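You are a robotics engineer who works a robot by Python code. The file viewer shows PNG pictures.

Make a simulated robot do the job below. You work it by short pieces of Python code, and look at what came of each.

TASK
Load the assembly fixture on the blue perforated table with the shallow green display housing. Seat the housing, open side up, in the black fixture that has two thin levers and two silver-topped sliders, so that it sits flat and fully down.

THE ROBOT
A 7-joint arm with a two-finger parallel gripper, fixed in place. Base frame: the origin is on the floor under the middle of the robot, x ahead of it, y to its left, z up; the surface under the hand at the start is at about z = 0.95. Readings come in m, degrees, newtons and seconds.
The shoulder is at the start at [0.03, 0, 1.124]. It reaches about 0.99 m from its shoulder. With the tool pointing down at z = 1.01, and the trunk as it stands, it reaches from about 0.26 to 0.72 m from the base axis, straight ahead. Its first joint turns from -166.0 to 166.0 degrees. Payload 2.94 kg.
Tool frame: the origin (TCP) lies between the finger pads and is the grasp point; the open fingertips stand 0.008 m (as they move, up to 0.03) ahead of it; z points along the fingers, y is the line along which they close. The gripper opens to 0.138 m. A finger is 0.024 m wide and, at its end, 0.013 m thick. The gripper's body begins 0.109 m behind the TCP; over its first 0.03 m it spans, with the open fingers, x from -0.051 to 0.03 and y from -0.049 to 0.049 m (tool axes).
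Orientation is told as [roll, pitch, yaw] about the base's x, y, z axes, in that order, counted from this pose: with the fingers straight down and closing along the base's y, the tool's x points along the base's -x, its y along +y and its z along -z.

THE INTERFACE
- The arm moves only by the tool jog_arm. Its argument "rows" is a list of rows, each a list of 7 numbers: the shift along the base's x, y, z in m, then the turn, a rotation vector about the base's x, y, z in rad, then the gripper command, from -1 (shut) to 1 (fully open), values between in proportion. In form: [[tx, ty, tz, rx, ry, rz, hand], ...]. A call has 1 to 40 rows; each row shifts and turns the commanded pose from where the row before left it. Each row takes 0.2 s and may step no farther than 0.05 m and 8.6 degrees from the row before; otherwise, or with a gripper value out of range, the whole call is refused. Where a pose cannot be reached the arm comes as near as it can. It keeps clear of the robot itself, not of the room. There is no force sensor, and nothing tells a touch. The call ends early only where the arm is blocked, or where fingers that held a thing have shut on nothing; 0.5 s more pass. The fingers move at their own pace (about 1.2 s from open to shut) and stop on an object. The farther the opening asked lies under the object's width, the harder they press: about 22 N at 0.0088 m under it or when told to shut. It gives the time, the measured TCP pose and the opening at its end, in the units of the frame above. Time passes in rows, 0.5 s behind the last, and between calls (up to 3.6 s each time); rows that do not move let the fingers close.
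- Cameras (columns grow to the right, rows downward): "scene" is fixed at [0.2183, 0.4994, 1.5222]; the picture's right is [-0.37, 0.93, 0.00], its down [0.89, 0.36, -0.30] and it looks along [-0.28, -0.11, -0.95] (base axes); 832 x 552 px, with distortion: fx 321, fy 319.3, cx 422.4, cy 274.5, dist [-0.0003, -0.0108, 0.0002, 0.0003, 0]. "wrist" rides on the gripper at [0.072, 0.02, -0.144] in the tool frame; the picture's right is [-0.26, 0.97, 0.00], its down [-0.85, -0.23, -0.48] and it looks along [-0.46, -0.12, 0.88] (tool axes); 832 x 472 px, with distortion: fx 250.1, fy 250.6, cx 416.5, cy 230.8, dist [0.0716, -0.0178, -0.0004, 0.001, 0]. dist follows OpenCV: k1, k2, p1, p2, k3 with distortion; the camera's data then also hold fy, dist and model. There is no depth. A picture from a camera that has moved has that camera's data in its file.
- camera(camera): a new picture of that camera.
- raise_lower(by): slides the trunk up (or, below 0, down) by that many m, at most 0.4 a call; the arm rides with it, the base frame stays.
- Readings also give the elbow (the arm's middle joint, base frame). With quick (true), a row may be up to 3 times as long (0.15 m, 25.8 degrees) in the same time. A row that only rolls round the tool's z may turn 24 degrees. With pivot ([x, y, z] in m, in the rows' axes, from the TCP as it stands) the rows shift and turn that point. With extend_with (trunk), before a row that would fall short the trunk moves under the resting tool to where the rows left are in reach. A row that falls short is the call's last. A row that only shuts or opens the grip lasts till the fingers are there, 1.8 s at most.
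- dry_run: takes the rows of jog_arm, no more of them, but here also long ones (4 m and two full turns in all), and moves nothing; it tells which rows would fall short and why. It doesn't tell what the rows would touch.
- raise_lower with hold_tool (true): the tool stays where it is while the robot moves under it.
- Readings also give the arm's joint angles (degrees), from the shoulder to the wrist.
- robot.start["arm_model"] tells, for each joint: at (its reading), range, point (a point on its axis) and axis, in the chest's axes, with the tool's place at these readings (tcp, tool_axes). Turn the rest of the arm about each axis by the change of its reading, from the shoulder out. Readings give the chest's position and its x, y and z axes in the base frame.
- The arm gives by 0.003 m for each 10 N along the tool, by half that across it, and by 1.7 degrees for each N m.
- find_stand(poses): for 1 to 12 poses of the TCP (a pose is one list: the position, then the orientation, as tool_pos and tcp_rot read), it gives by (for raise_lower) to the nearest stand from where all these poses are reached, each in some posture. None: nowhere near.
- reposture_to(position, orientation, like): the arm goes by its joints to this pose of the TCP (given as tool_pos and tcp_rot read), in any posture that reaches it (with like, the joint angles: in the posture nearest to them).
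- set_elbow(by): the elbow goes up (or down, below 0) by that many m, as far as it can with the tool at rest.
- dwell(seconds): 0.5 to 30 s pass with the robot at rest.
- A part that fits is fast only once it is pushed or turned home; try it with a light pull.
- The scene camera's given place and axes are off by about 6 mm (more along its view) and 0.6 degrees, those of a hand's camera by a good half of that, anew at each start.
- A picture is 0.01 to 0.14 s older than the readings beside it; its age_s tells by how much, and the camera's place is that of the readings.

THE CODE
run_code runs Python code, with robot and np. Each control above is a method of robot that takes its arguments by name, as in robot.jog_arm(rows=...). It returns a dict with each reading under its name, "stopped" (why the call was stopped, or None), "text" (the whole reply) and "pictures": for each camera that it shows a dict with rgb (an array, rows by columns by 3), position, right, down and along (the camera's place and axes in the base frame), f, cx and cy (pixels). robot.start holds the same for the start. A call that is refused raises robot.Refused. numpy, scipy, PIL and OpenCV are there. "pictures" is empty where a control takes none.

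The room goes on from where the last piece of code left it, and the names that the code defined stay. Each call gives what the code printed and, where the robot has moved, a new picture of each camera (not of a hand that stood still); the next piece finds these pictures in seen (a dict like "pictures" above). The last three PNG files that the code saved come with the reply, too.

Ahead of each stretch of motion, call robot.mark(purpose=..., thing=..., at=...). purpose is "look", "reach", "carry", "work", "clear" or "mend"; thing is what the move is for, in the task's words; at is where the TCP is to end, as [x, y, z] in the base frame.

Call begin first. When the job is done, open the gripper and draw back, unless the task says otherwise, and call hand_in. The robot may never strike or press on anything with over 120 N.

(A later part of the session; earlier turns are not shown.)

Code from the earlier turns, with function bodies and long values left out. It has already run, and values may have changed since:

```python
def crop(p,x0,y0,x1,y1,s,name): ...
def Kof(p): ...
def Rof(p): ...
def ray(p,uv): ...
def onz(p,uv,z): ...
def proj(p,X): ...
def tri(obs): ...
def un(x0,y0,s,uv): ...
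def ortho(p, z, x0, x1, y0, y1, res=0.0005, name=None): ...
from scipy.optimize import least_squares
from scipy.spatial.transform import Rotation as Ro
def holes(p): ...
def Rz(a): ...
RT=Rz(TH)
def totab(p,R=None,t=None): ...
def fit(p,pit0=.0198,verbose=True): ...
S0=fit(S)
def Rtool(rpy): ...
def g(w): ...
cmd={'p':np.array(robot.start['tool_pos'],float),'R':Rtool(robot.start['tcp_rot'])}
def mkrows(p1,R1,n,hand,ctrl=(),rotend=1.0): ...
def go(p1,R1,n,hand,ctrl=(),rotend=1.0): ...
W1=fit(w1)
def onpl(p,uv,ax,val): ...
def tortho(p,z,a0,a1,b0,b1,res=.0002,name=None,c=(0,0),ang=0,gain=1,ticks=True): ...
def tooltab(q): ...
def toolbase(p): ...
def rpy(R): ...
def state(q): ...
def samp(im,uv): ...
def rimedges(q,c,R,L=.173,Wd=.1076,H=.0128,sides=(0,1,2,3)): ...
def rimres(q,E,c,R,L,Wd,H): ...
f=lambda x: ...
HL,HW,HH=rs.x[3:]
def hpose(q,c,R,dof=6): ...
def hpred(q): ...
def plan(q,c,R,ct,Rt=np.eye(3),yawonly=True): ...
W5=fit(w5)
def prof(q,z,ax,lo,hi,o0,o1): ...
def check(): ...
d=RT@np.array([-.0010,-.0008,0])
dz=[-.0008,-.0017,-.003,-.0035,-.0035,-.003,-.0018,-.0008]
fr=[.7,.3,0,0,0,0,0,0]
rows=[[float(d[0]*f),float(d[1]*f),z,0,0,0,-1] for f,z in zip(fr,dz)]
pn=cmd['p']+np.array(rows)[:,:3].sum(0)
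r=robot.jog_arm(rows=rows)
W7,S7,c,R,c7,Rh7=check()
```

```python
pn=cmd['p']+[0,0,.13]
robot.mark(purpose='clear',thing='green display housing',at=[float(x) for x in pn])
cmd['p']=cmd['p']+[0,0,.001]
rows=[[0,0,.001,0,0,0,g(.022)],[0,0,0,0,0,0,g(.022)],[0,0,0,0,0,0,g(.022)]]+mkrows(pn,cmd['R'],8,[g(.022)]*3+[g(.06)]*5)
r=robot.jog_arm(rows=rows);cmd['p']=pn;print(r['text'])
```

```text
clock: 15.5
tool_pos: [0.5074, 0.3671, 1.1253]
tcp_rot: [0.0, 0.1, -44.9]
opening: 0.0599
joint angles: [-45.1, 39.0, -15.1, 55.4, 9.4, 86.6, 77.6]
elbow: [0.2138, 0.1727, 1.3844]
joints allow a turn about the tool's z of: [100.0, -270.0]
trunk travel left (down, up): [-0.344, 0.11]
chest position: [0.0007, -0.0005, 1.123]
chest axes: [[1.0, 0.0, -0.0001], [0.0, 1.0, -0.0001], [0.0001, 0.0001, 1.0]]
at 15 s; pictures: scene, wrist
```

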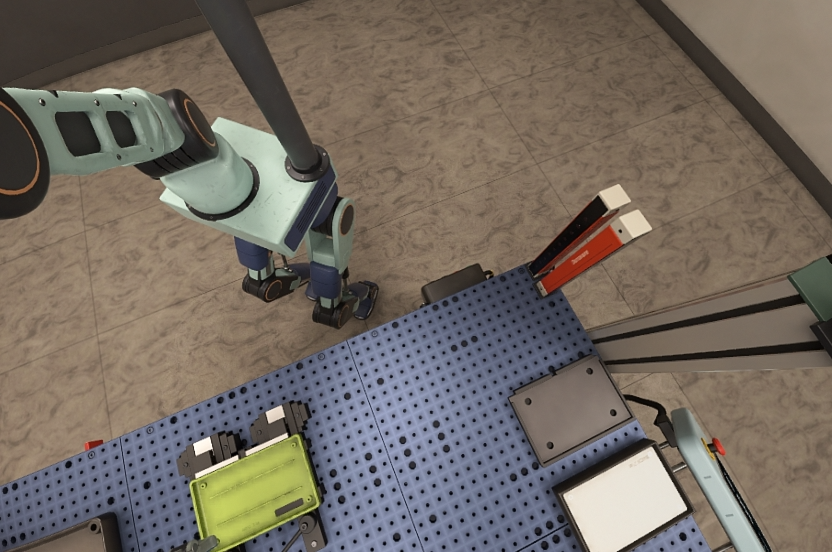

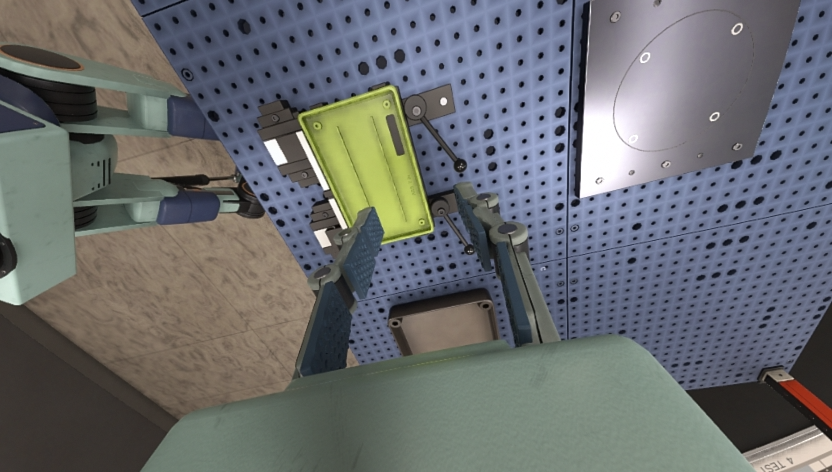

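```python
w8=seen['wrist'];s8=seen['scene'];W8=fit(w8);S8=totab(s8,Rof(S0),S0['position'])
c8,R8=hpose(W8,c7,Rh7)
ob=[(q,rimedges(q,c8,R8,HL,HW,HH,sides=s)) for q,s in ((W8,(0,2,3)),(S8,(0,1)))]
rs=least_squares(lambda x:np.concatenate([rimres(q,E,x[:3],Ro.from_rotvec(x[3:]).as_matrix(),HL,HW,HH) for q,E in ob])*1000,np.r_[c8,0,0,0],loss='cauchy',f_scale=.15,x_scale=.001);print(rs.x[:3],np.degrees(rs.x[3:]))
print('plate left edge',prof(W5,.016,0,.018,.03,.0295,.0305),prof(W1,.016,0,.0,.035,-.02,0),prof(S0,.016,0,.015,.035,-.015,-.008))
crop(w8,270,75,490,265,6,'a.png');crop(s8,160,390,340,552,6,'b.png')
```

```text
538 547 med 0.041611069768322295 pos [0.0345 0.0482 0.3221] nom [0.0381 0.048  0.3208] rot [ 0.1762 -0.236   0.1017]
housing [ 0.1091 -0.0244  0.0171] [ 0.3018  0.0401 -0.1132] 0.14760552456378334 [33 79 46 66]
[ 0.1091 -0.0246  0.0165] [ 0.0533 -0.2571  0.0251]
plate left edge [(19.3, -0.5), (20.1, -0.5), (21.3, -0.5), (24.2, -5.6), (25.3, 1.3)] [(0.8, -0.4), (2.6, -0.9), (9.6, -2.0), (23.9, 2.9)] [(18.5, -4.4), (24.4, 3.9)]
at 15 s; pictures: a.png, b.png
```

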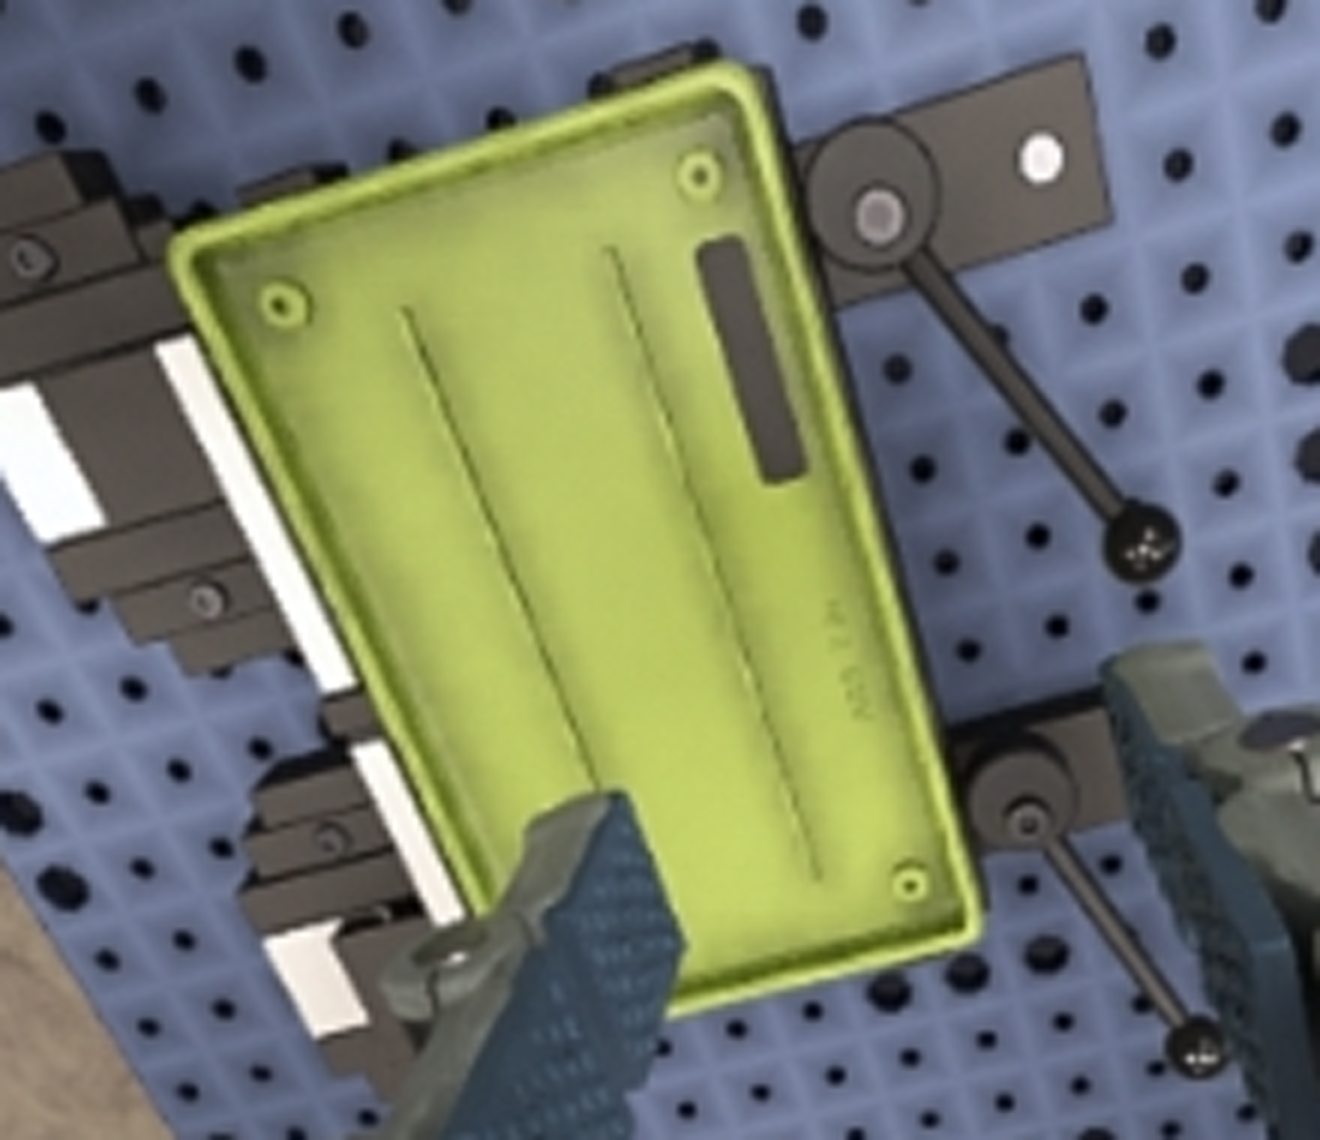

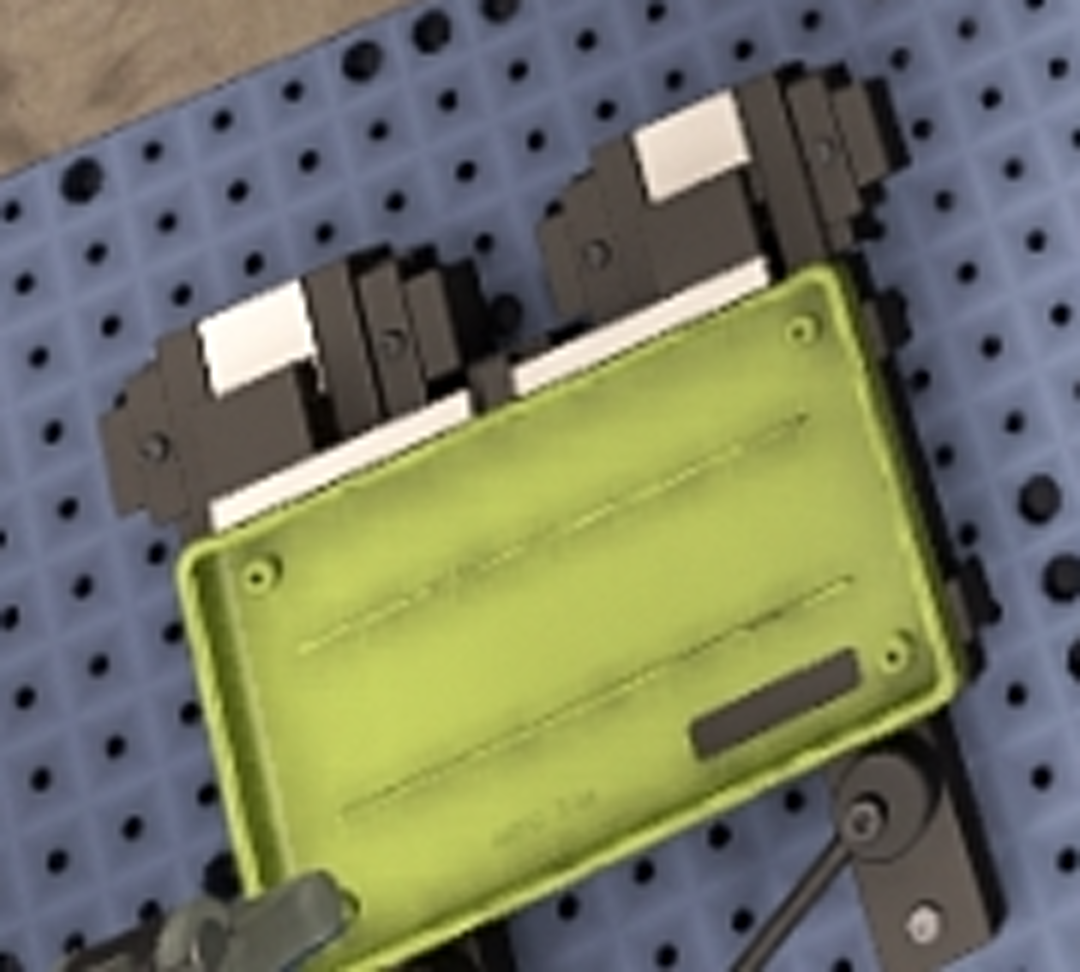

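Request:
hand_in()

```text
Handed in.
```

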